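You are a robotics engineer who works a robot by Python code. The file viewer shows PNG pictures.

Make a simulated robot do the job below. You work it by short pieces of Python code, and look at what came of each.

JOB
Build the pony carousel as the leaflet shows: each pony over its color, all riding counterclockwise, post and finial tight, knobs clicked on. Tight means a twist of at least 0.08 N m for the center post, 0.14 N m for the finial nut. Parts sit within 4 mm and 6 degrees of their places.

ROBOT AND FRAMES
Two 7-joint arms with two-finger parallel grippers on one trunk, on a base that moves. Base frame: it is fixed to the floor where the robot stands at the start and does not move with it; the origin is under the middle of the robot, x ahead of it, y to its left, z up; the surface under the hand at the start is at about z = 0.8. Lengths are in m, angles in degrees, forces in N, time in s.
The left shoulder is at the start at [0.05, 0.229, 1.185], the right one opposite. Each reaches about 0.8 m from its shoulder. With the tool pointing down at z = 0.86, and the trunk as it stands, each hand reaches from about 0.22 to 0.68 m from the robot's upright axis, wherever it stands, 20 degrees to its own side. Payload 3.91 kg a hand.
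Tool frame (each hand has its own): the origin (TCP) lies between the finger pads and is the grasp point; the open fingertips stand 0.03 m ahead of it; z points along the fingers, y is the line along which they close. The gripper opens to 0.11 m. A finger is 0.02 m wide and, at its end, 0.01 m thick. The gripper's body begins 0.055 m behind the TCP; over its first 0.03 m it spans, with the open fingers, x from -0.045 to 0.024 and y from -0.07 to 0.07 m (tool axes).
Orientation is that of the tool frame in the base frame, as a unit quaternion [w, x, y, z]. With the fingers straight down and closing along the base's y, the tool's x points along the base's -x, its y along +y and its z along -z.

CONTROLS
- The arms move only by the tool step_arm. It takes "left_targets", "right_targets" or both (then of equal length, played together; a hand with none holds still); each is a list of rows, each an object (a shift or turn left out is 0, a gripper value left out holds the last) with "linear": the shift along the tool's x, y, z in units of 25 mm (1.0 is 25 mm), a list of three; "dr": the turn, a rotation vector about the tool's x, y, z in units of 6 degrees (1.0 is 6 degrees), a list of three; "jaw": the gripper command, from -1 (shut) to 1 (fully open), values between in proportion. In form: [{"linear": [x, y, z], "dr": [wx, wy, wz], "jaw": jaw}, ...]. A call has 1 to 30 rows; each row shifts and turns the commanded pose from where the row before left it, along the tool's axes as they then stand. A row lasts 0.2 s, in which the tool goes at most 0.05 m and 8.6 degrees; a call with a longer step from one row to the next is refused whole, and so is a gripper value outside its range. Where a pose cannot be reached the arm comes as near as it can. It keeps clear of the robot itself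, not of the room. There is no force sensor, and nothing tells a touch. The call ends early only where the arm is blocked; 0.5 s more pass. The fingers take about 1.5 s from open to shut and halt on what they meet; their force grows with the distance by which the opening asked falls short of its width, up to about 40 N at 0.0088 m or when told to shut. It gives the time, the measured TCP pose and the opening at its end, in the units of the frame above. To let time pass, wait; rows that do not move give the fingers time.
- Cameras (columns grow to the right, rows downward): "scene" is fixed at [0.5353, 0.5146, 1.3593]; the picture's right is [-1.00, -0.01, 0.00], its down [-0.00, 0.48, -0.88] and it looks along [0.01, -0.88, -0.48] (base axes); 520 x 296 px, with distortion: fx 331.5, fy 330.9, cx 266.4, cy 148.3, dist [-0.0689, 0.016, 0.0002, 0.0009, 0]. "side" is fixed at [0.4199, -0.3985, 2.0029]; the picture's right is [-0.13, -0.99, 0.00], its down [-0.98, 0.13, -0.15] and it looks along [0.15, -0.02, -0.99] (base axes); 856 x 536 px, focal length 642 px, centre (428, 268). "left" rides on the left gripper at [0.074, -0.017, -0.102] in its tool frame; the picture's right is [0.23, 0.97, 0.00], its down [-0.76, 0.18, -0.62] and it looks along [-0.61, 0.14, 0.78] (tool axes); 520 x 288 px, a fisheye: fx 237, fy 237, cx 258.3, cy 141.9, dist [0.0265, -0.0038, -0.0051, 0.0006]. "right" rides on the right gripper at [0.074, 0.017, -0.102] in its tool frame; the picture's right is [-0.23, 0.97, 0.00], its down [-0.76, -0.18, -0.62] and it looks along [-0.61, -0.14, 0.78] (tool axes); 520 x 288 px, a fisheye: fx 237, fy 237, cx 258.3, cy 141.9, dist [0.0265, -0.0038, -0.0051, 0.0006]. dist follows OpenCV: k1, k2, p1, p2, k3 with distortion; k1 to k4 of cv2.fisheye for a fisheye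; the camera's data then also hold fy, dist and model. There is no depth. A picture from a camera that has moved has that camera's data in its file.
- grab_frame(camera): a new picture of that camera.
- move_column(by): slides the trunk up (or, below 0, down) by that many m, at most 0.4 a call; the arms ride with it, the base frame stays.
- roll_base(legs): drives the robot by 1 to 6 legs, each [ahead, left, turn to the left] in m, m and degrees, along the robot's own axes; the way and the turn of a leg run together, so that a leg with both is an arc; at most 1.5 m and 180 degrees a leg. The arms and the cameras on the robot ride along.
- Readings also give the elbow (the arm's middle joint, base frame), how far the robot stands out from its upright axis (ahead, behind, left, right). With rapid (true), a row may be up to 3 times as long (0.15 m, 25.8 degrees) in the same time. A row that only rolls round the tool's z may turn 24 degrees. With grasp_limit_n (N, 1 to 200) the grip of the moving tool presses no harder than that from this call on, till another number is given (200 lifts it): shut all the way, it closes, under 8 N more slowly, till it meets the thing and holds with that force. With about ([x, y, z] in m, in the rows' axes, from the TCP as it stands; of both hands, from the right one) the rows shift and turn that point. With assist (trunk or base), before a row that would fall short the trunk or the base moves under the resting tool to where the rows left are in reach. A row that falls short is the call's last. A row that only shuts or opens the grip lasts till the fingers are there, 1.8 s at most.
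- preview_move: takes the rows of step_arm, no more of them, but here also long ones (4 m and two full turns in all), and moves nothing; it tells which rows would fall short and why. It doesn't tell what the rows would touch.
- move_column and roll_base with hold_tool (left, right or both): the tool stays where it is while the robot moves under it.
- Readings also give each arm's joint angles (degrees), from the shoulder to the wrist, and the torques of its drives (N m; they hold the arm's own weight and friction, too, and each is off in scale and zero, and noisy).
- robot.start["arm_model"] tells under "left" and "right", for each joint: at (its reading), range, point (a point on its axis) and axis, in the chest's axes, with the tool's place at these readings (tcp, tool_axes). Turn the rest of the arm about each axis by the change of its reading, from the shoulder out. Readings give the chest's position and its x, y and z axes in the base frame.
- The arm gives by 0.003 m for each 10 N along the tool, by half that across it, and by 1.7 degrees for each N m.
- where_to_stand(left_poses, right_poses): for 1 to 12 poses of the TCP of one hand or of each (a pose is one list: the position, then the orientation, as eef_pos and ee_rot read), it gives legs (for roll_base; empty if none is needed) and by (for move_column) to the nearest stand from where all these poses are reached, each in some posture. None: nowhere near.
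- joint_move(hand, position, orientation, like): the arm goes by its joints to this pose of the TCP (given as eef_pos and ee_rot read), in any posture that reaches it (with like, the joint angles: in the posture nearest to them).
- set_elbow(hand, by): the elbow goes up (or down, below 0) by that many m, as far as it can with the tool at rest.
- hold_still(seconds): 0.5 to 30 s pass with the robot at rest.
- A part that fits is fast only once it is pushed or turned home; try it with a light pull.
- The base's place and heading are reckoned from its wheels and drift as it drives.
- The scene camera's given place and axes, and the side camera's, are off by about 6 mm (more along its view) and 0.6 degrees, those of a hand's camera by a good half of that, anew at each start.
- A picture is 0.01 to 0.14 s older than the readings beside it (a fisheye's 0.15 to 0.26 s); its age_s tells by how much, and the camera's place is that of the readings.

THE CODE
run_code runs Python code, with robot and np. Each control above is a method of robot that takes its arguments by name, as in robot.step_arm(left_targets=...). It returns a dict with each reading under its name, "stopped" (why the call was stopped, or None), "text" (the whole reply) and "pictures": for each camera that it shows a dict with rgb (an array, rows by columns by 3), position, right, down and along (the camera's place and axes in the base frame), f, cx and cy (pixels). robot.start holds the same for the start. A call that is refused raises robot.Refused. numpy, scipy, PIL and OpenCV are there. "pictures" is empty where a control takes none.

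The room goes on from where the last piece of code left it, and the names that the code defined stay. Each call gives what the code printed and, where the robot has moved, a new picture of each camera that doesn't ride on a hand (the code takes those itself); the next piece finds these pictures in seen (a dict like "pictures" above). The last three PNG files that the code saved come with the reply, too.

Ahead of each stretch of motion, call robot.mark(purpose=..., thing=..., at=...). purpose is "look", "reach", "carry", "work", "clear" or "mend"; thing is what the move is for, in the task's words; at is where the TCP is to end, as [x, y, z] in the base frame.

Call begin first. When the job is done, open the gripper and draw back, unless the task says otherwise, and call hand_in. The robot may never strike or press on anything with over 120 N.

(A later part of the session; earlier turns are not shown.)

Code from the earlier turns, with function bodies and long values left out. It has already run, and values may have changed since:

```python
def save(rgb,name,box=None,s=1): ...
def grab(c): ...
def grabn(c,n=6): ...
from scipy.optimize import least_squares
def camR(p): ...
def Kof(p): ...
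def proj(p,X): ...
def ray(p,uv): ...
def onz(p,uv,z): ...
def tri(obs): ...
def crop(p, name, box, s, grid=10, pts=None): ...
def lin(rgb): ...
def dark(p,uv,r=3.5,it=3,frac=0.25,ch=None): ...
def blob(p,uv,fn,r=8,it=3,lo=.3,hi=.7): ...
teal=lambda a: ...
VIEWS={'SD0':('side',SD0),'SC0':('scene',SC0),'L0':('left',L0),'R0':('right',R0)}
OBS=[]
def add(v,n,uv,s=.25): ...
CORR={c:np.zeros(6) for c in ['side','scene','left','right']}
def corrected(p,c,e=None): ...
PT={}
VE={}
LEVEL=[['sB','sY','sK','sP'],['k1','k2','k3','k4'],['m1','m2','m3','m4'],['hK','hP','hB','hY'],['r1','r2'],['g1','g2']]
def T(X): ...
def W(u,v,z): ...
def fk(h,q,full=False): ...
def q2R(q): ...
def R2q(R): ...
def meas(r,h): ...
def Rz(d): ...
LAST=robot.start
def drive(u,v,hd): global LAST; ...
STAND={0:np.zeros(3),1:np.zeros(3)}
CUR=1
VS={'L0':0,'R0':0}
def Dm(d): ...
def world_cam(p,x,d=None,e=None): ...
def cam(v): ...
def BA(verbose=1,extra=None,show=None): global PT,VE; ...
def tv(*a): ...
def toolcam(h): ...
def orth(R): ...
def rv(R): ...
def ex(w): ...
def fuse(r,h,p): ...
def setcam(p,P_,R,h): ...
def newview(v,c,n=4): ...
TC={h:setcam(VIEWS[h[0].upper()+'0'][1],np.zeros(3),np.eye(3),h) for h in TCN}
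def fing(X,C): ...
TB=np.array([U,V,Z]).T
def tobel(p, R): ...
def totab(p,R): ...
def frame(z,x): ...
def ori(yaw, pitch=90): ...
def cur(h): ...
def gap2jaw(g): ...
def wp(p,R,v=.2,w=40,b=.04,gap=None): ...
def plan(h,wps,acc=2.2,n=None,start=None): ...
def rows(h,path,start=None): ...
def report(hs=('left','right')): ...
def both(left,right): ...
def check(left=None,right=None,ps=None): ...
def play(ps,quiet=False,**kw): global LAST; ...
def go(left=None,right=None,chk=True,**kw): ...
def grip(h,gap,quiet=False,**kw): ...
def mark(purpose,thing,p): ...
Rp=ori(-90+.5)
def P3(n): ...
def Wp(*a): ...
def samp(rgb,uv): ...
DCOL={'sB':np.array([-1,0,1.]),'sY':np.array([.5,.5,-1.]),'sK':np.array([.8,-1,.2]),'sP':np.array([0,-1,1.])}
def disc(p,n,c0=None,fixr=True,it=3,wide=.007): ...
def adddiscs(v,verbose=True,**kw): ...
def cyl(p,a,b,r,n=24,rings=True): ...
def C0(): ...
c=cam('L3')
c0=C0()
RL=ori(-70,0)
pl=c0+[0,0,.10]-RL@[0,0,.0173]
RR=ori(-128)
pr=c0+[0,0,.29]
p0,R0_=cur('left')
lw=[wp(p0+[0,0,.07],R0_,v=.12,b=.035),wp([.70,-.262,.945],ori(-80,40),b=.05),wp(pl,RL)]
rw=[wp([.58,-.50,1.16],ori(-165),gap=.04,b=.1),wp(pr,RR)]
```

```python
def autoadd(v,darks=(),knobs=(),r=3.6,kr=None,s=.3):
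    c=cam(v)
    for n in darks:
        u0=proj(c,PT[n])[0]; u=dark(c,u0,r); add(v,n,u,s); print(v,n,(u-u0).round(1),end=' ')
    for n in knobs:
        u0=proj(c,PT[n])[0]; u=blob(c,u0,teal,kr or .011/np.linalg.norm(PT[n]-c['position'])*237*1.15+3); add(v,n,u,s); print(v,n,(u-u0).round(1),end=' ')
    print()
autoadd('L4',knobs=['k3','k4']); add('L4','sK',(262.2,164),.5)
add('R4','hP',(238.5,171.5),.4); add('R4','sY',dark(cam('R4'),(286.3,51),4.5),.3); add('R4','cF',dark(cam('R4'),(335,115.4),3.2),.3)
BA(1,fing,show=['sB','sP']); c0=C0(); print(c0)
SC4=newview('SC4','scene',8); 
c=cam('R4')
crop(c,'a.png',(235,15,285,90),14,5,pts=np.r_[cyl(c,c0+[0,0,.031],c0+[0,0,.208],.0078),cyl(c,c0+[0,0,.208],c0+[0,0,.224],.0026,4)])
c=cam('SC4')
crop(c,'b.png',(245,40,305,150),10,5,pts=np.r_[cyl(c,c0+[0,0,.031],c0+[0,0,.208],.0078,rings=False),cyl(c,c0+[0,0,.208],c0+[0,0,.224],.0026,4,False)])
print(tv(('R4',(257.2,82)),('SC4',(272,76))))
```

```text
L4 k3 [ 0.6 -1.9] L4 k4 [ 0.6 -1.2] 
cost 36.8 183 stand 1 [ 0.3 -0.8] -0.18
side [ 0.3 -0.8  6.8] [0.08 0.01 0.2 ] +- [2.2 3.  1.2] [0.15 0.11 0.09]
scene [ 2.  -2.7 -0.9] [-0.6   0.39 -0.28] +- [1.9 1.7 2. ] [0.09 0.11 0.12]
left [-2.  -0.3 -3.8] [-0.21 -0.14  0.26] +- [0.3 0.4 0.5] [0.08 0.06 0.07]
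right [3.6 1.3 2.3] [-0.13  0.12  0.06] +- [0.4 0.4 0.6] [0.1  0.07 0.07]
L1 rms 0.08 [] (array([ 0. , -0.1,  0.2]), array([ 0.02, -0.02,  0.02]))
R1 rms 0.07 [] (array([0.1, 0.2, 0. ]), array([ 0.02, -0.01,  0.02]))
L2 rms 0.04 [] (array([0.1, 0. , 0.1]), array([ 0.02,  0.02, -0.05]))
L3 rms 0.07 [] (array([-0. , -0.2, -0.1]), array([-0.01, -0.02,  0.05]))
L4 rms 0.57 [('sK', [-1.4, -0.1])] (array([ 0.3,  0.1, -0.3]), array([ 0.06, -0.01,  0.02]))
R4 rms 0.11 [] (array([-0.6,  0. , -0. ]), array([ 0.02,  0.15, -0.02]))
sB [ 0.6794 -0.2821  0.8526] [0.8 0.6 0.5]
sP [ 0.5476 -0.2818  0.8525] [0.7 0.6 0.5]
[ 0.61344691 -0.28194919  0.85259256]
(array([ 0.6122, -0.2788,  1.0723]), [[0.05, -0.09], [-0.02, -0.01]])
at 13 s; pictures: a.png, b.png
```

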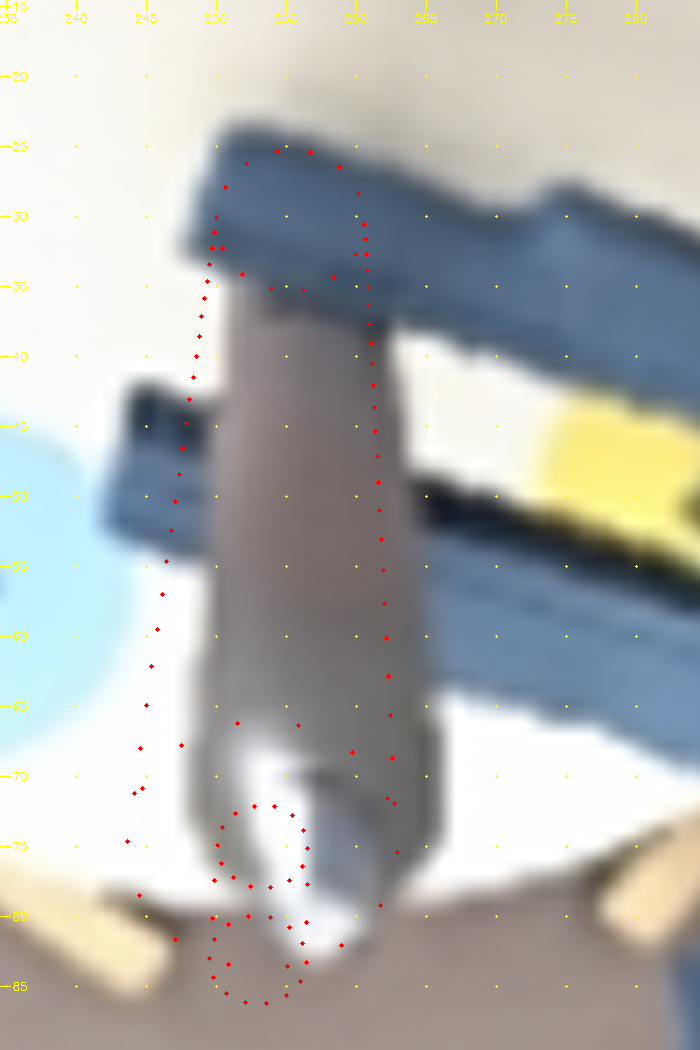

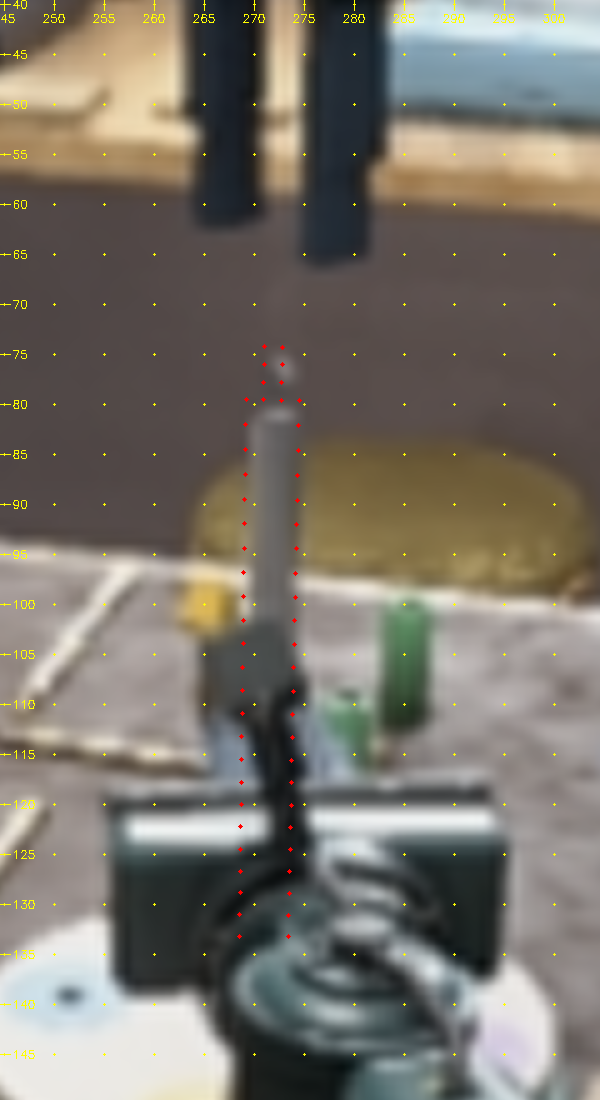

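```python
OBS[:]=[o for o in OBS if not(o[0]=='L4' and o[1]=='sK')]
BA(0,fing); c0=C0(); print(c0, totab(*VIEWS['R4'][1]['tool'])[0]+VE['R4'][:3]@TB, cur('right')[0])
pr=np.array([.6126,-.2802,1.039])
mark('reach','center post',pr)
go(right=[wp(pr,RR,v=.1,gap=.03)],chk=False)
newview('R5','right');newview('L5','left');newview('SC5','scene',8);adddiscs('R5')
def tcam(h,p): 
    q=corrected(TC[h],h); q['rgb']=p['rgb']; return q
def tcyl(c,a,b,r,**k): return cyl(c,TB.T@np.array(a,float),TB.T@np.array(b,float),r,**k)
c=tcam('right',VIEWS['R5'][1])
crop(c,'a.png',(200,30,320,190),7,10,pts=tcyl(c,[0,0,-.018],[0,0,.159],.0078))
crop(cam('L5'),'b.png',(220,0,360,110),8,10)
crop(cam('SC5'),'c.png',(250,60,300,120),14,5)
```

```text
[ 0.61340427 -0.28195243  0.8525819 ] [ 0.61274755 -0.28201155  1.13952487] [ 0.61268123 -0.28183425  1.14137289]
right at [ 0.6131 -0.2798  1.0383] err mm [ 0.5  0.4 -0.7] deg [-0.03 -0.16 -0.02] gap 0.0299 
   q [97.8, 15.6, -91.0, 99.8, -82.5, 89.9, -147.0] tq [13.96, 1.33, 7.71, -0.24, 0.0, -0.05, 0.07] elbow [ 0.57 -0.57  1.23]
t 15.2 chest z 1.1855 stopped None
R5 sB (array([0.23, 0.2 ]), np.float64(22.51), 64, 0.07) | R5 sY None | R5 sK (array([0.67, 0.78]), np.float64(22.59), 42, 0.04) | R5 sP (array([0.94, 0.46]), np.float64(22.56), 38, 0.02) |
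at 15 s; pictures: scene, side, a.png, b.png, c.png
```

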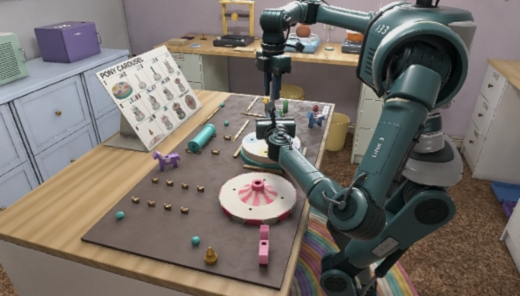

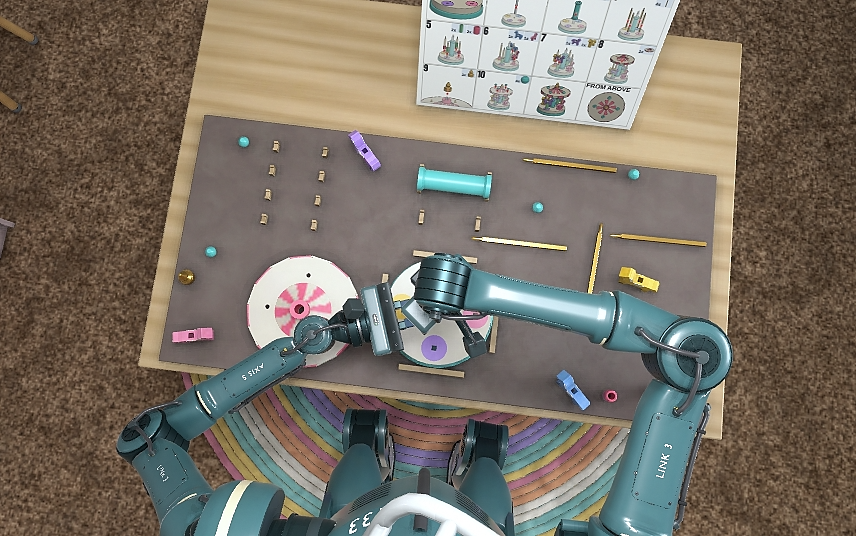

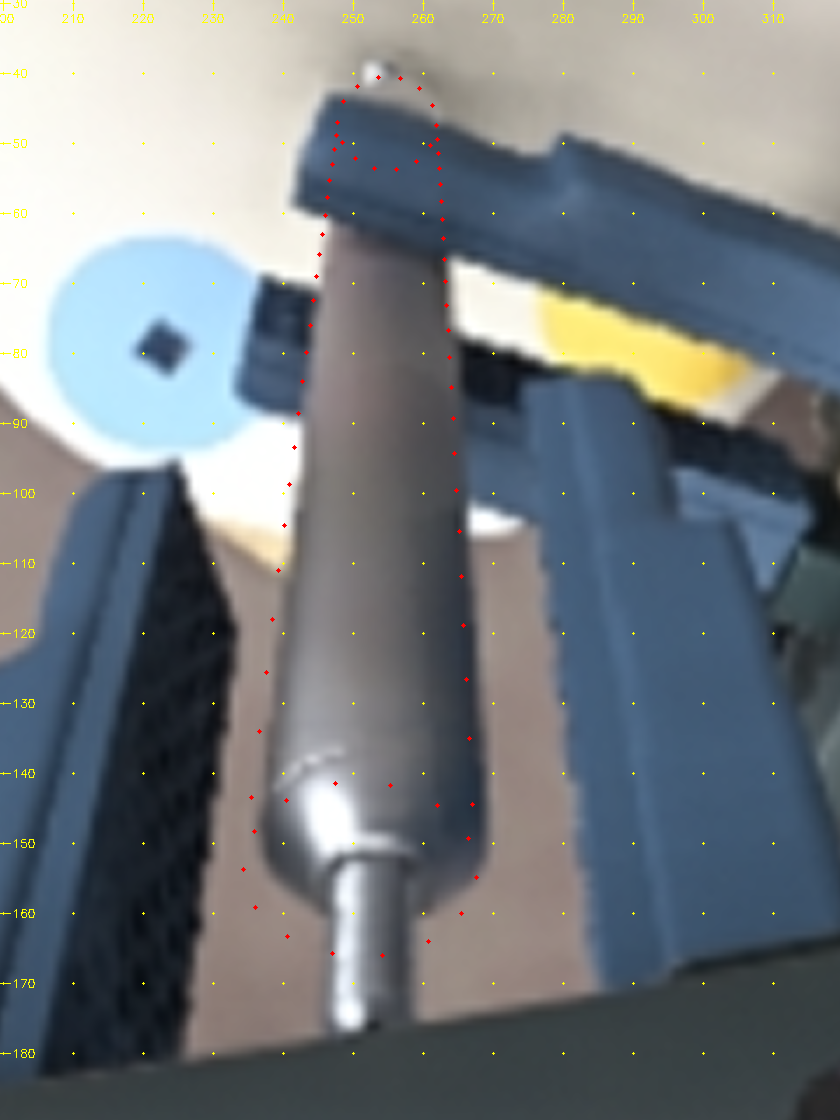

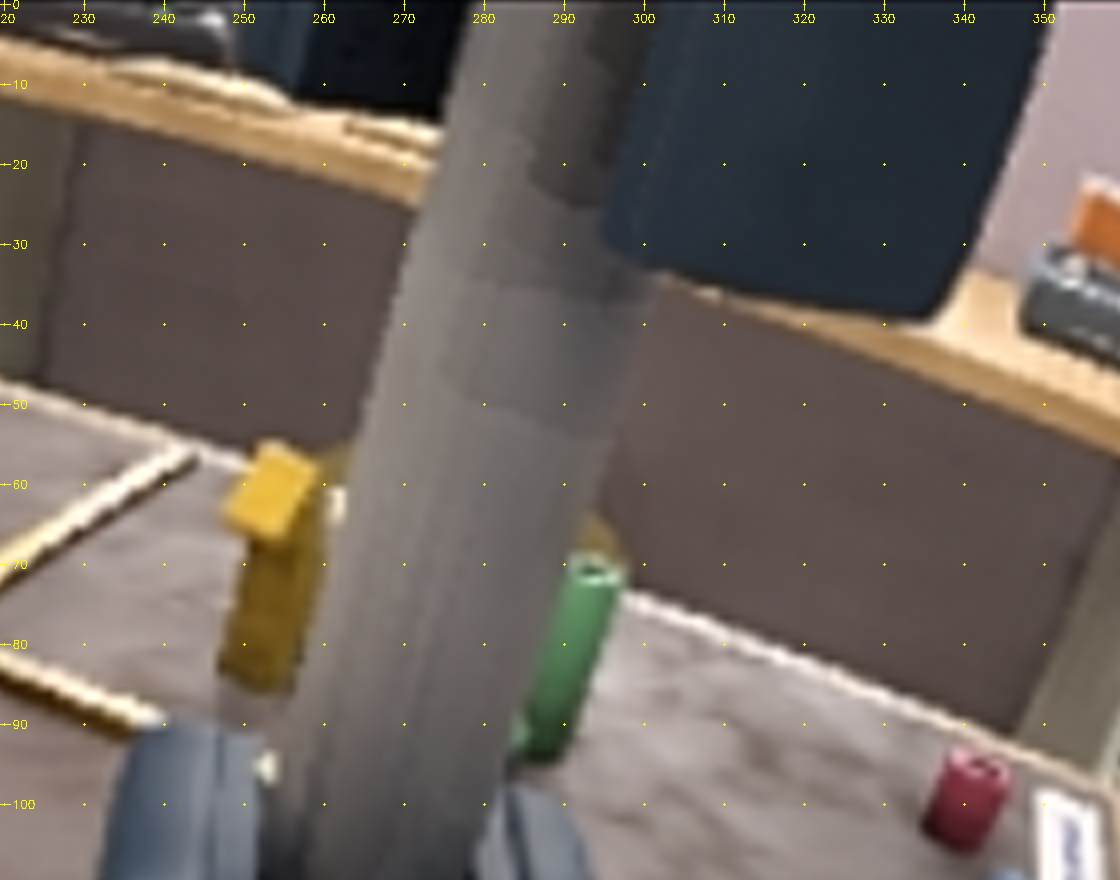

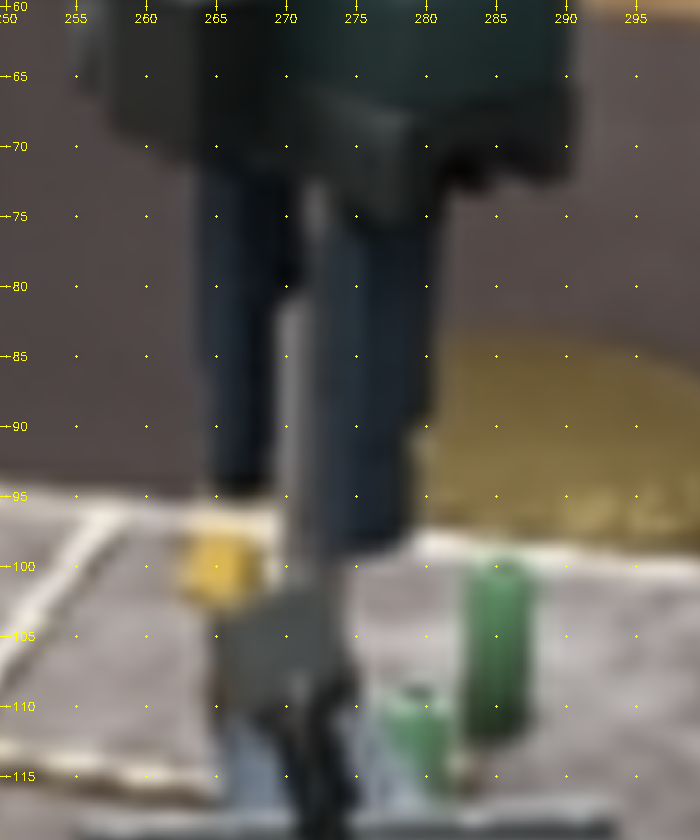

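```python
BA(0,fing)
def toolw(v):
    c=cam(v); h=VIEWS[v][0]; t=corrected(TC[h],h); R=camR(c)@camR(t).T; return c['position']-R@t['position'],R
Pr,Rr=toolw('R5'); print('right tool',T(Pr))
c=cam('L5')
pts=[Pr+Rr@np.array([x,y,z]) for x in(.01,-.01) for y in(.015,.025,-.015,-.025) for z in(.03,.025)]
crop(c,'a.png',(220,0,360,110),8,10,pts=np.r_[proj(c,pts),cyl(c,T(Pr),T(Pr+Rr@[0,0,.159]),.0078,rings=False)])
```

```text
right tool [ 0.61262061 -0.28072804  1.03845625]
at 15 s; pictures: a.png
```

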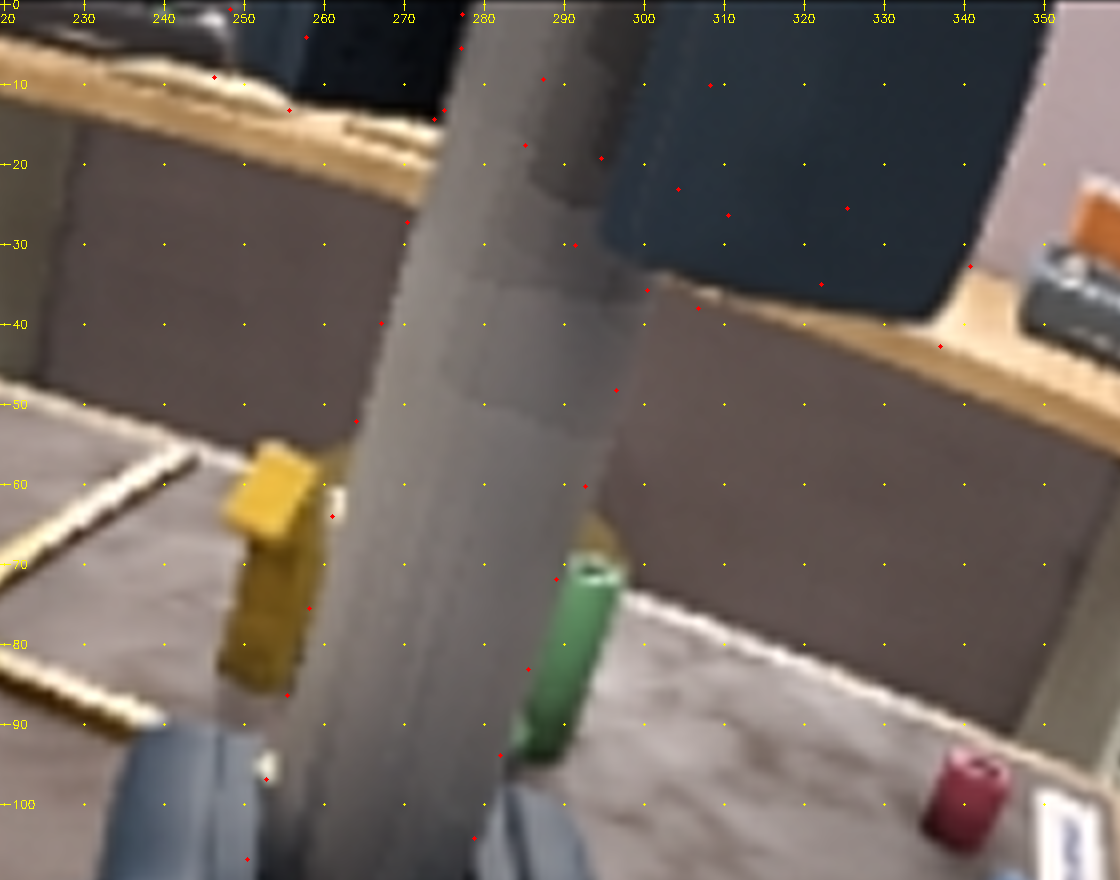

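```python
mark('reach','center post',cur('right')[0]); grip('right',0,quiet=True)
p0,_=cur('left'); po=p0+RL@[-.018,0,-.085]
mark('clear','center post',po)
grip('left',.035,quiet=True)
go(left=[wp(p0+RL@[0,0,-.04],RL,v=.1,gap=.08),wp(po,RL,v=.1)])
report(['right'])
newview('R6','right');newview('L6','left');newview('SC6','scene',8);adddiscs('R6');adddiscs('L6')
BA(1,fing); c0=C0(); print(c0)
Pr,Rr=toolw('R6'); print('right tool',T(Pr),T(Rr[:,2]))
a,b=T(Pr),T(Pr+Rr@[0,0,.157])
c=cam('L6'); crop(c,'a.png',(190,20,330,170),7,10,pts=np.r_[cyl(c,a,b,.0078),cyl(c,c0,c0+[0,0,.012],.0026,3)])
c=cam('R6'); crop(c,'b.png',(220,20,290,110),10,10,pts=np.r_[cyl(c,a,b,.0078),cyl(c,c0,c0+[0,0,.012],.0026,3)])
```

```text
6 rows: every row is in reach
left at [ 0.5774 -0.1872  0.9319] err mm [ 0.1 -1.3 -1.5] deg [-0.03  0.11  0.06] gap 0.0801 
   q [0.4, 49.2, -32.5, 114.7, -41.3, 31.5, -99.9] tq [4.63, 5.17, 4.51, 4.45, 0.56, 0.09, -0.01] elbow [0.27 0.17 0.97]
t 18.3 chest z 1.1855 stopped None
right at [ 0.6128 -0.2803  1.0382] err mm [ 0.6  0.1 -0.8] deg [-0.03 -0.16 -0.02] gap 0.0146 
   q [97.8, 15.6, -91.0, 99.8, -82.5, 89.9, -147.0] tq [14.77, 0.44, 8.17, -0.52, 0.06, 0.05, 0.01] elbow [ 0.57 -0.57  1.23]
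t 18.3 chest z 1.1855 stopped None
R6 sB (array([ 0.33, -0.24]), np.float64(22.54), 78, 0.06) | R6 sY (array([ 0.59, -0.34]), np.float64(22.59), 90, 0.04) | R6 sK (array([ 0.49, -0.01]), np.float64(22.65), 42, 0.04) | R6 sP (array([ 0.51, -0.13]), np.float64(22.69), 43, 0.04) | 
L6 sB (array([0.61, 1.36]), np.float64(22.72), 34, 0.03) | L6 sY (array([0.43, 1.14]), np.float64(22.66), 41, 0.03) | L6 sK (array([0.41, 1.75]), np.float64(22.58), 45, 0.1) | L6 sP (array([0.25, 1.15]), np.float64(22.76), 90, 0.05) | 
cost 38.4 203 stand 1 [-0.4 -0.9] -0.14
side [-0.2 -1.5  7.2] [0.03 0.03 0.23] +- [2.2 3.  1.1] [0.15 0.11 0.08]
scene [ 1.7 -2.3 -0.2] [-0.6   0.41 -0.24] +- [1.9 1.6 2. ] [0.09 0.1  0.12]
left [-1.9 -0.5 -3.2] [-0.23 -0.16  0.3 ] +- [0.3 0.4 0.4] [0.08 0.06 0.06]
right [3.9 1.3 2.2] [-0.11  0.09  0.09] +- [0.4 0.4 0.5] [0.09 0.07 0.07]
L3 rms 0.1 [] (array([ 0.2, -0.3, -0.1]), array([-0.01, -0.03,  0.04]))
L4 rms 0.18 [] (array([ 0.1,  0.2, -0.2]), array([0.07, 0.01, 0.04]))
R4 rms 0.13 [] (array([-0.3,  0.1, -0.1]), array([ 0.03,  0.1 , -0.02]))
R5 rms 0.13 [] (array([-0.2, -0.1,  0.2]), array([-0.01,  0.01,  0.01]))
R6 rms 0.04 [] (array([-0.2,  0.2,  0.1]), array([0.02, 0.02, 0.02]))
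L6 rms 0.11 [] (array([-0.2, -0.3, -0.1]), array([-0.03,  0.02, -0.03]))
[ 0.61328751 -0.28187439  0.85228726]
right tool [ 0.61262751 -0.2807719   1.03835209] [ 2.51795295e-03 -2.99389277e-04 -9.99996785e-01]
at 18 s; pictures: scene, side, a.png, b.png
```

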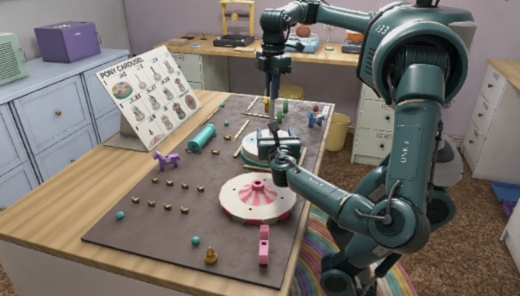

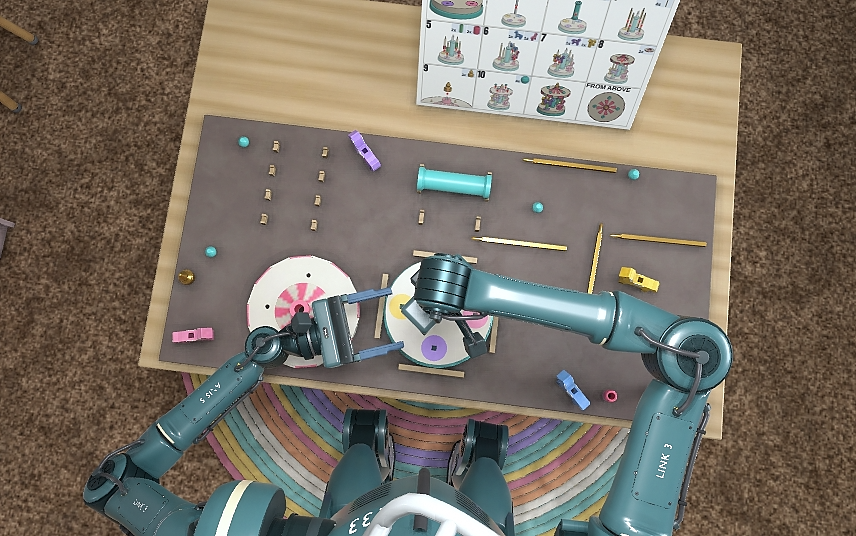

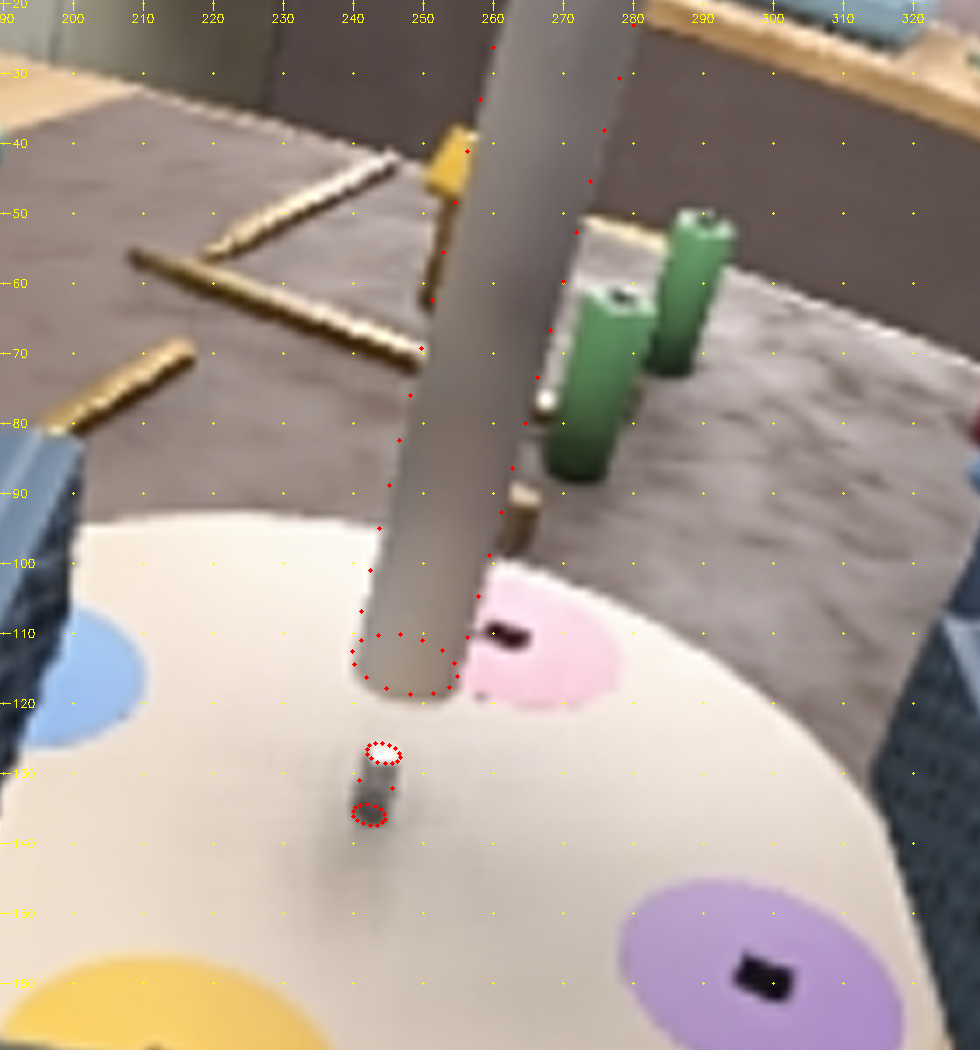

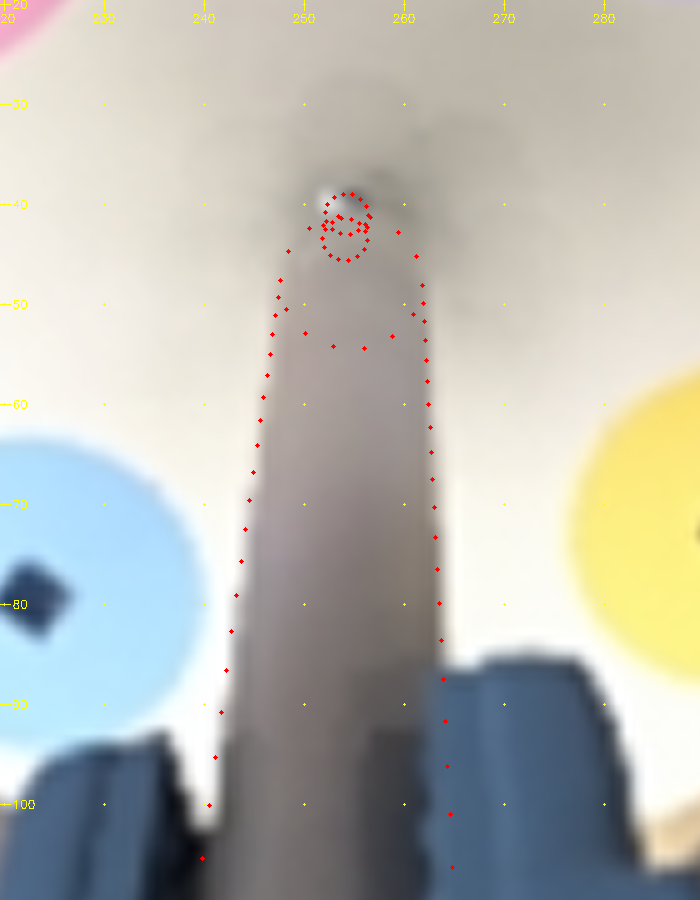

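```python
from scipy.ndimage import gaussian_filter1d
def sil(c,a,b,r,n=12,w=.002,verbose=False):
    """sideways offset of a round bar from the axis a-b (table coords) in view c: unit vector, offsets, half widths"""
    A,B=Wp(a,b); d=(B-A)/np.linalg.norm(B-A); s=np.cross(d,c['position']-A); s/=np.linalg.norm(s); o=[]
    for f in np.linspace(0,1,n):
        X=A+(B-A)*f; px=np.linalg.norm(X-c['position'])/c['f']; ww=max(w,1.8*px); e=[]
        for k in(1,-1):
            ts=np.linspace(r-ww,r+ww,61); S=np.mean([samp(c['rgb'],proj(c,X+d*j*px+k*s*ts[:,None])) for j in(-1,0,1)],0)
            g=np.linalg.norm(gaussian_filter1d(S,.45*px/(ts[1]-ts[0]),axis=0,order=1,mode='nearest'),axis=1); i=g.argmax()
            m=np.clip(g-.6*g[i],0,None)*(np.abs(ts-ts[i])<1.3*px); e+=[(m*ts).sum()/max(m.sum(),1e-9),g[i]*px/(ts[1]-ts[0])]
        o.append([f,(e[0]-e[2])/2,(e[0]+e[2])/2,min(e[1],e[3])])
    o=np.array(o)
    if verbose: print('dir',T(s).round(2),'off',(o[:,1]*1e3).round(1),'r',(o[:,2]*1e3).round(1),'g',o[:,3].round(0))
    return T(s),o
def rel(h,d=(0,0,0),w=(0,0,0),**k):
    p,R=cur(h); return wp(p+np.array(d),ex(np.radians(w))@R,**k)
for v in('L6','R6'):
    sil(cam(v),c0+[0,0,.031],c0+[0,0,.11],.0078,verbose=True)
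sil(cam('L6'),c0+[0,0,.003],c0+[0,0,.008],.0026,3,verbose=True)
mark('carry','center post',cur('right')[0]+[0,0,-.02])
go(right=[rel('right',(.0004,-.0013,-.0145),v=.04)],chk=False)
newview('R7','right'); adddiscs('R7'); BA(0,fing); c0=C0()
def relook(v,n=4):
    c=cam(v); c['rgb']=grabn(VIEWS[v][0],n)['rgb']; return c
cl=relook('L6')
for c in(cl,cam('R7')): sil(c,c0+[0,0,.017],c0+[0,0,.097],.0078,verbose=True)
crop(cl,'a.png',(220,100,275,145),20,5,pts=np.r_[cyl(cl,c0+[0,0,.0136],c0+[0,0,.05],.0078,8),cyl(cl,c0,c0+[0,0,.012],.0026,3)])
```

```text
dir [-0.97 -0.26  0.  ] off [ 0.6  0.5  0.5  0.6  0.6  0.3  0.3 -0.2 -0.4 -0.3  0.8  0.6] r [7.8 7.7 7.8 7.7 7.9 7.7 8.4 8.8 8.8 9.  8.1 8. ] g [68. 86. 97. 22. 39. 12. 47. 47. 65. 61. 17. 17.]
dir [ 0.57 -0.82  0.  ] off [-1.  -1.  -1.2 -1.2 -1.3 -1.2 -1.1 -1.2 -1.3 -1.3 -1.3 -1.4] r [8.1 8.  8.1 8.  7.9 7.8 7.9 7.8 7.7 7.8 7.9 7.8] g [26. 31. 40. 50. 50. 46. 52. 64. 63. 53. 65. 71.]
dir [-0.97 -0.26  0.  ] off [-0.1  0.   0. ] r [2.9 3.  2.9] g [68. 60. 70.]
right at [ 0.6129 -0.2825  1.024 ] err mm [ 0.3 -0.7 -0.5] deg [ 0.   -0.   -0.02] gap 0.0146 
   q [97.0, 15.8, -92.8, 100.3, -83.7, 88.0, -147.0] tq [14.93, 0.63, 7.94, -0.21, 0.06, -0.05, -0.01] elbow [ 0.57 -0.58  1.22]
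t 19.1 chest z 1.1863 stopped None
R7 sB (array([-1.41, -0.87]), np.float64(22.4), 66, 0.09) | R7 sY (array([-0.74, -1.4 ]), np.float64(22.47), 86, 0.03) | R7 sK (array([-0.84, -0.13]), np.float64(22.52), 41, 0.04) | R7 sP (array([-0.23, -0.74]), np.float64(22.56), 42, 0.03) | 
dir [-0.97 -0.26  0.  ] off [ 0.2  0.6  0.7  0.5  0.5  0.8  0.5 -0.2 -0.3 -0.4 -0.3 -0.4] r [7.2 7.8 7.8 7.6 7.7 7.9 7.8 6.9 8.8 8.8 8.8 8.9] g [35. 62. 82. 76. 90. 15. 31.  4. 30. 52. 64. 56.]
dir [ 0.59 -0.81  0.  ] off [ 0.1  0.2  0.1  0.1  0.1  0.2  0.3  0.2 -0.1  0.1 -0.  -0.1] r [8.2 8.2 8.2 8.  7.9 7.9 7.9 7.8 7.8 8.  8.  7.8] g [13. 15. 24. 33. 36. 36. 47. 56. 59. 56. 66. 72.]
at 19 s; pictures: scene, side, a.png
```

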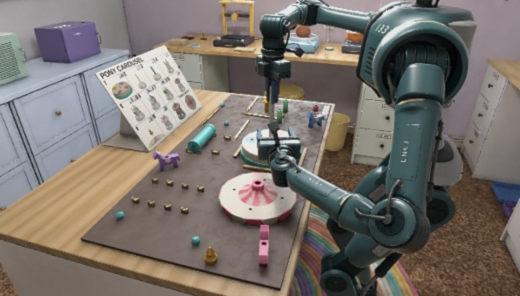

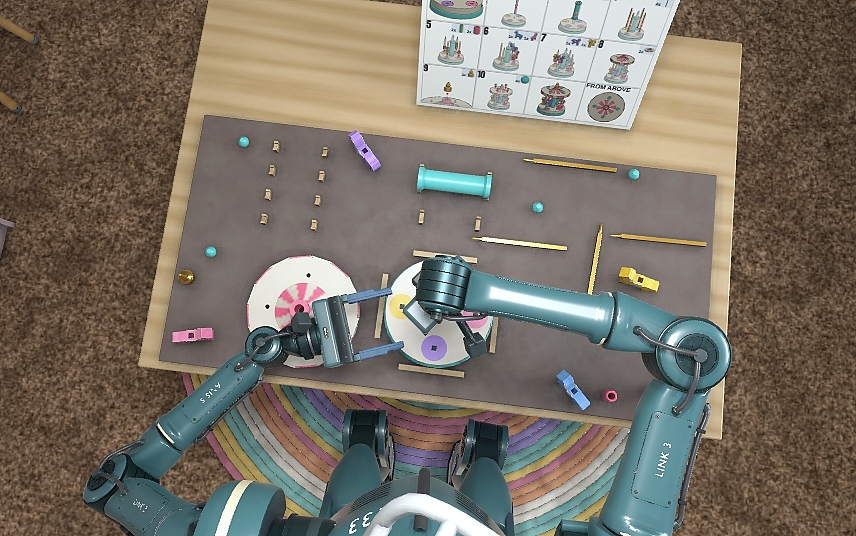

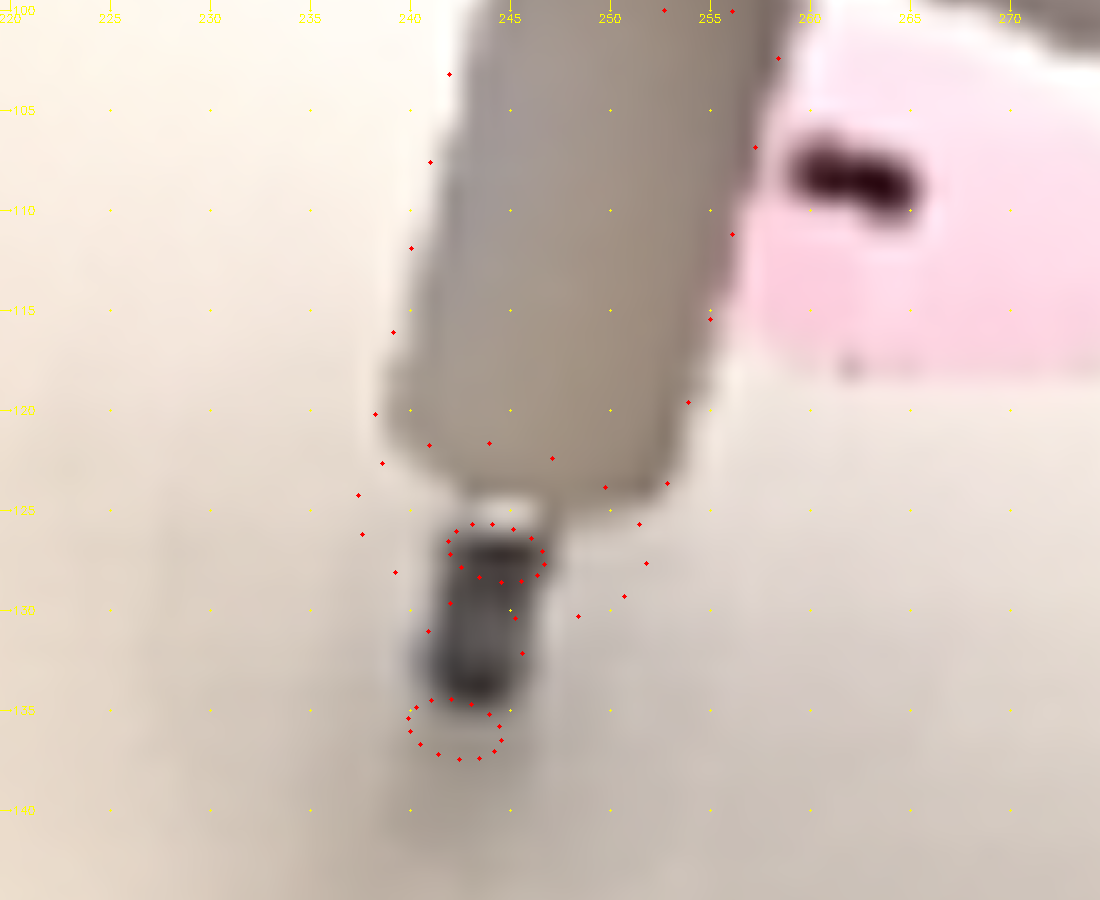

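```python
report(['left']); print(VIEWS['L6'][1]['read']['left_joint angles'],VIEWS['L6'][1]['read']['left_eef_pos'],LAST['left_eef_pos'],VIEWS['L6'][1]['read']['left_ee_rot'],LAST['left_ee_rot'])
newview('L7','left'); adddiscs('L7'); BA(1,fing); c0=C0(); cl=cam('L7')
for c in(cl,cam('R7')): sil(c,c0+[0,0,.019],c0+[0,0,.097],.0078,verbose=True)
print(T(toolw('L6')[0]),T(toolw('L7')[0]),T(toolw('R7')[0]),np.degrees(rv(toolw('L7')[1]@toolw('L6')[1].T)))
crop(cl,'a.png',(220,100,275,145),20,5,pts=np.r_[cyl(cl,c0+[0,0,.0136],c0+[0,0,.05],.0078,8),cyl(cl,c0,c0+[0,0,.012],.0029,3)])
```

```text
left at [ 0.5775 -0.1875  0.932 ] err mm [ 0.2 -1.6 -1.4] deg [-0.   -0.    0.18] gap 0.0801 
   q [0.4, 49.1, -32.6, 114.6, -41.3, 31.5, -100.0] tq [4.38, 4.39, 4.45, 4.21, 0.54, 0.15, -0.01] elbow [0.27 0.17 0.97]
t 19.1 chest z 1.1863 stopped None
[0.4, 49.2, -32.5, 114.7, -41.3, 31.5, -99.9] [0.5096, -0.329, 0.9319] [0.5097, -0.3293, 0.932] [0.477, 0.523, -0.476, 0.522] [0.476, 0.523, -0.476, 0.523]
L7 sB (array([ 2.59, -4.08]), np.float64(22.7), 34, 0.04) | L7 sY (array([ 1.55, -3.  ]), np.float64(23.19), 41, 0.04) | L7 sK (array([ 1.66, -4.44]), np.float64(22.69), 44, 0.09) | L7 sP (array([ 1.09, -4.38]), np.float64(22.89), 87, 0.05) | 
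cost 54.0 219 stand 1 [-0.6 -0.6] -0.15
side [-0.2 -1.4  7.1] [0.03 0.04 0.24] +- [2.2 3.  1.1] [0.15 0.11 0.08]
scene [ 1.8 -2.7 -0.3] [-0.6   0.42 -0.25] +- [1.9 1.6 2. ] [0.09 0.1  0.12]
left [-1.8 -0.3 -3.5] [-0.23 -0.15  0.31] +- [0.3 0.3 0.4] [0.07 0.05 0.06]
right [3.9 1.5 1.6] [-0.15  0.07  0.08] +- [0.4 0.4 0.5] [0.09 0.07 0.06]
R4 rms 0.14 [] (array([-0.3,  0.1, -0.2]), array([ 0.01,  0.11, -0.03]))
R5 rms 0.1 [] (array([-0.2, -0.1,  0.1]), array([-0.02,  0.01,  0.  ]))
R6 rms 0.03 [] (array([-0.2,  0.1,  0. ]), array([0.01, 0.02, 0.02]))
L6 rms 0.12 [] (array([-0.2, -0.9,  0.2]), array([-0.08,  0.02, -0.02]))
R7 rms 0.16 [] (array([0.3, 0.1, 1. ]), array([ 0.04, -0.08,  0.01]))
L7 rms 0.1 [] (array([-0.3,  0.9, -0.8]), array([ 0.13, -0.  , -0.06]))
dir [-0.97 -0.26  0.  ] off [ 0.3  0.4  0.4  0.4  0.7  0.8  0.7  0.7  0.7 -0.5 -0.3  0.9] r [7.9 7.9 7.7 7.8 7.7 7.7 7.9 7.8 8.  8.7 8.9 8. ] g [58. 64. 74. 78. 69. 19. 13. 16. 75. 73. 85. 24.]
dir [ 0.59 -0.81  0.  ] off [ 0.1  0.2  0.1  0.1  0.1  0.3  0.2  0.1 -0.1  0.  -0.1 -0.1] r [8.2 8.2 8.1 8.  7.9 8.  7.9 7.8 7.8 8.  8.  7.8] g [13. 17. 27. 34. 37. 38. 49. 55. 60. 57. 67. 72.]
[ 0.57689707 -0.18825621  0.93253265] [ 0.57639618 -0.1866048   0.93130142] [ 0.6128749  -0.28217569  1.02510035] [ 0.21022925 -0.06879141  0.02146796]
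at 19 s; pictures: a.png
```

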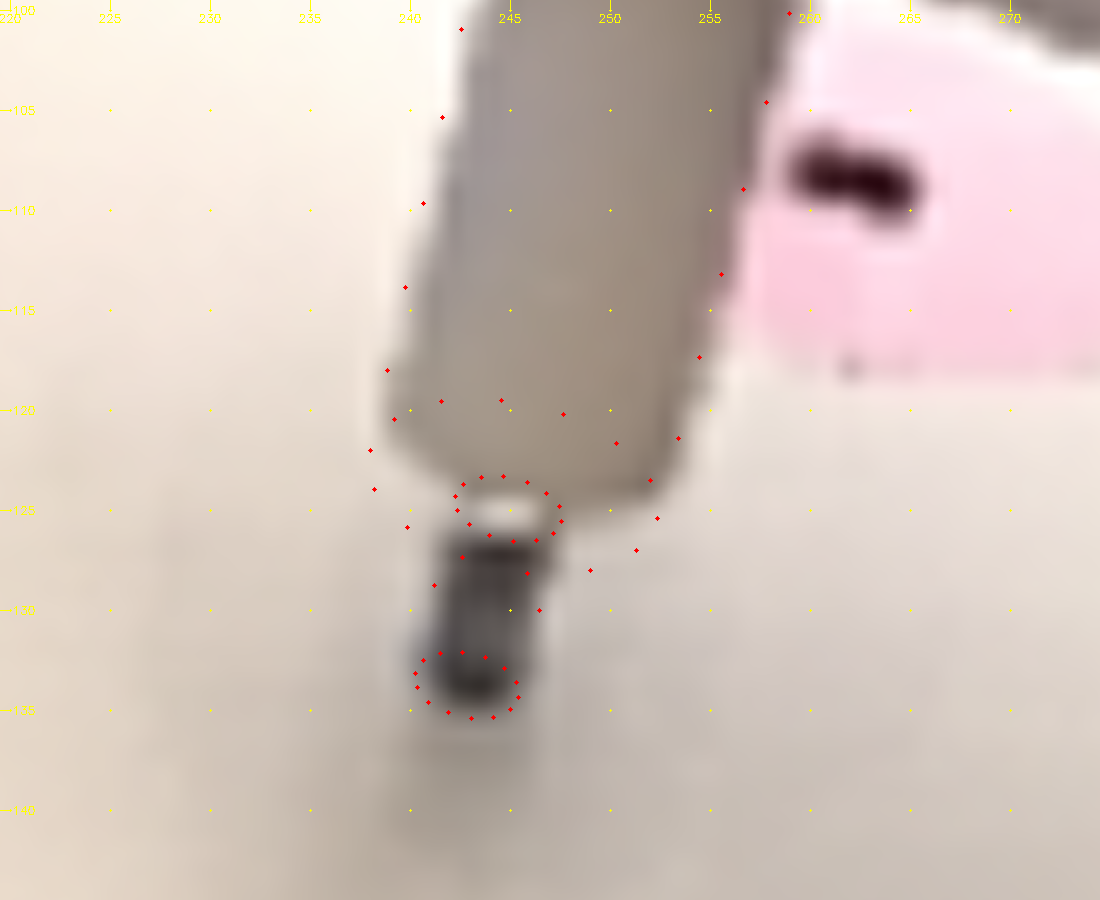

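```python
import inspect
STALE={'L2','L4','R4','R5','L6','R7'}
def BA(verbose=1,extra=None,show=None):
    global PT,VE
    extra=extra or fing
    names=sorted({o[1] for o in OBS}); cams=list(CORR); used={o[0] for o in OBS}; hv=[v for v in VIEWS if v in VS and v in used]; st=[s for s in STAND if s]
    X0=[]
    for n in names:
        ob=[(cam(v),uv) for v,m,uv,s in OBS if m==n] if n not in PT else None
        X0.append(PT[n] if n in PT else (tri(ob)[0] if len(ob)>1 else onz(ob[0][0],ob[0][1],.82)[0]))
    x0=np.r_[np.concatenate([CORR[c] for c in cams]),np.concatenate([VE.get(v,np.zeros(6)) for v in hv]),np.concatenate([STAND[s] for s in st]),np.ravel(X0)]
    byv={v:([names.index(o[1]) for o in OBS if o[0]==v],np.array([o[2] for o in OBS if o[0]==v]),np.array([o[3] for o in OBS if o[0]==v])) for v in VIEWS if v in used}
    n0=24+6*len(hv); n1=n0+3*len(st); cache={}
    SV=np.array([np.array([.0004]*3+[.0012]*3)*(4 if v in STALE else 1) for v in hv]).ravel()
    LV=[[names.index(n) for n in g if n in names] for g in LEVEL]
    def res(x,det=False):
        C=dict(zip(cams,x[:24].reshape(4,6))); E=dict(zip(hv,x[24:n0].reshape(-1,6))); S=dict(zip(st,x[n0:n1].reshape(-1,3))); S[0]=np.zeros(3); X=x[n1:].reshape(-1,3); r=[];dd={}
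        for v,(i,uv,s) in byv.items():
            c,p=VIEWS[v]; d=S[VS[v]] if v in VS else None
            key=C[c].tobytes()+(d.tobytes()+E[v].tobytes() if v in VS else b'')+X[i].tobytes()
            if key not in cache.setdefault(v,{}):
                if len(cache[v])>400: cache[v].clear()
                cache[v][key]=proj(world_cam(p,C[c],d,E.get(v)),X[i])-uv
            e=cache[v][key]; r.append((e/s[:,None]).ravel()); dd[v]=(i,e)
        if det: return dd
        for c in cams: r.append(C[c]/((1 if c in('side','scene') else .55)*np.array([.004,.004,.007,.007,.007,.007])))
        r.append(x[24:n0]/SV)
        for s in st: r.append(S[s]/np.array([.02,.02,.03]))
        for g in LV:
            if len(g)>1: z=X[g,2]; r.append((z-z.mean())/.0002)
        key=x[12:24].tobytes()
        if key not in cache: cache[key]=extra(None,C)
        r.append(cache[key])
        return np.concatenate(r)
    s=least_squares(res,x0,x_scale=.001,loss='soft_l1',f_scale=2,max_nfev=12,ftol=1e-4)
    x=s.x
    for c,y in zip(cams,x[:24].reshape(4,6)): CORR[c]=y
    VE.update(dict(zip(hv,x[24:n0].reshape(-1,6)))); STAND.update(dict(zip(st,x[n0:n1].reshape(-1,3)))); PT.update(dict(zip(names,x[n1:].reshape(-1,3))))
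    if verbose:
        sd=np.sqrt(np.diag(np.linalg.pinv(s.jac.T@s.jac)))
        print('cost',round(s.cost,1),len(s.fun)-len(x),'stand',CUR,(STAND[CUR][:2]*1e3).round(1),np.degrees(STAND[CUR][2]).round(2),'C0',C0().round(4))
        for j,c in list(enumerate(cams))[2:]: print(c,(CORR[c][:3]*1e3).round(1),np.degrees(CORR[c][3:]).round(2),end=' ')
        print()
        for v,(i,e) in list(res(x,True).items())[-4:]:
            print(v,'rms',np.sqrt((e**2).mean()).round(2),[(names[k],ee.round(1).tolist()) for k,ee in zip(i,e) if np.abs(ee).max()>.7], ((VE[v][:3]@TB*1e3).round(1),np.degrees(VE[v][3:]@TB).round(2)) if v in VE else '')
        for j,n in enumerate(names):
            if verbose>1 or (show and n in show): print(n,T(PT[n]).round(4),(sd[n1+3*j:n1+3*j+3]*1e3).round(1))
_both=both
def go(left=None,right=None,chk=True,settle=2,**kw):
    ps=both(left,right)
    if chk and not check(ps=ps): raise RuntimeError('not in reach')
    return play({h:p+[p[-1]]*settle for h,p in ps.items()},**kw)
BA(1); c0=C0(); cl=cam('L7')
for c in(cl,cam('R7')): sil(c,c0+[0,0,.019],c0+[0,0,.05],.0078,5,verbose=True)
def hz(c,uv,xy):   # height of a picture point on the upright line through xy
    d=T(ray(c,uv)[0]); o=T(c['position']); t=((np.array(xy[:2])-o[:2])@d[:2])/(d[:2]@d[:2]); return o[2]+t*d[2]
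dl=c0-T(cl['position']); dl[2]=0; dl/=np.linalg.norm(dl)
print('post lower edge above platform',hz(cl,(245,125),c0-dl*.0078)-c0[2],'stud top',hz(cl,(244.8,125),c0)-c0[2])
```

```text
cost 39.8 219 stand 1 [-0.5 -0.4] -0.14 C0 [ 0.6131 -0.2818  0.8533]
left [-1.9 -0.1 -3.9] [-0.23 -0.14  0.28] right [3.8 1.3 1.7] [-0.2   0.09  0.06] 
R6 rms 0.06 [] (array([-0.3, -0.1,  0.2]), array([-0.  ,  0.02,  0.01]))
L6 rms 0.04 [] (array([ 0.4, -1.6, -0.2]), array([-0.18,  0.01, -0.04]))
R7 rms 0.04 [] (array([-0. , -0.2,  2.4]), array([ 0.05, -0.06,  0.04]))
L7 rms 0.1 [] (array([-0.4,  0.4, -0.6]), array([ 0.09,  0.02, -0.05]))
dir [-0.97 -0.26  0.  ] off [0.3 0.5 0.5 0.5 1. ] r [7.9 7.9 7.6 7.8 8.3] g [58. 65. 73. 89. 13.]
dir [ 0.59 -0.81  0.  ] off [0.2 0.2 0.2 0.1 0.1] r [8.2 8.2 8.1 8.  7.9] g [13. 18. 29. 35. 36.]
post lower edge above platform 0.017309448887738554 stud top 0.011878154108079242
at 19 s; pictures: none, as the robot has not moved
```

```python
def postz(name='a.png'):
    c=relook('L7'); zs=np.linspace(-.006,.03,145); out=[]
    for off in(-.005,.005):
        sdir=np.array([-dl[1],dl[0],0]); base=c0+sdir*off-dl*np.sqrt(.0078**2-off**2)
        S=samp(c['rgb'],proj(c,Wp(*[base+[0,0,z] for z in zs]))).mean(1); g=-gaussian_filter1d(S,2,order=1); out.append(zs[g.argmax()])
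    crop(c,name,(215,100,275,150),12,5,pts=cyl(c,c0,c0+[0,0,.012],.0029,3)); return np.round(np.array(out)*1e3,1)
print(postz())
mark('carry','center post',cur('right')[0]+[0,0,-.008])
go(right=[rel('right',(.0004,.0003,-.002),v=.02,b=.001),rel('right',(.0004,.0003,-.008),v=.01)],chk=False)
print(postz())
```

```text
[17.2 17.5]
right at [ 0.6116 -0.2805  1.014 ] err mm [-1.2  0.5 -2.5] deg [ 0.   -0.   -0.02] gap 0.0146 
   q [96.2, 15.6, -93.5, 100.2, -84.6, 87.3, -146.9] tq [16.74, -0.55, 10.61, -0.48, 0.12, -0.28, 0.06] elbow [ 0.57 -0.58  1.22]
t 20.9 chest z 1.1861 stopped None
[4.8 4.8]
at 21 s; pictures: scene, side, a.png
```

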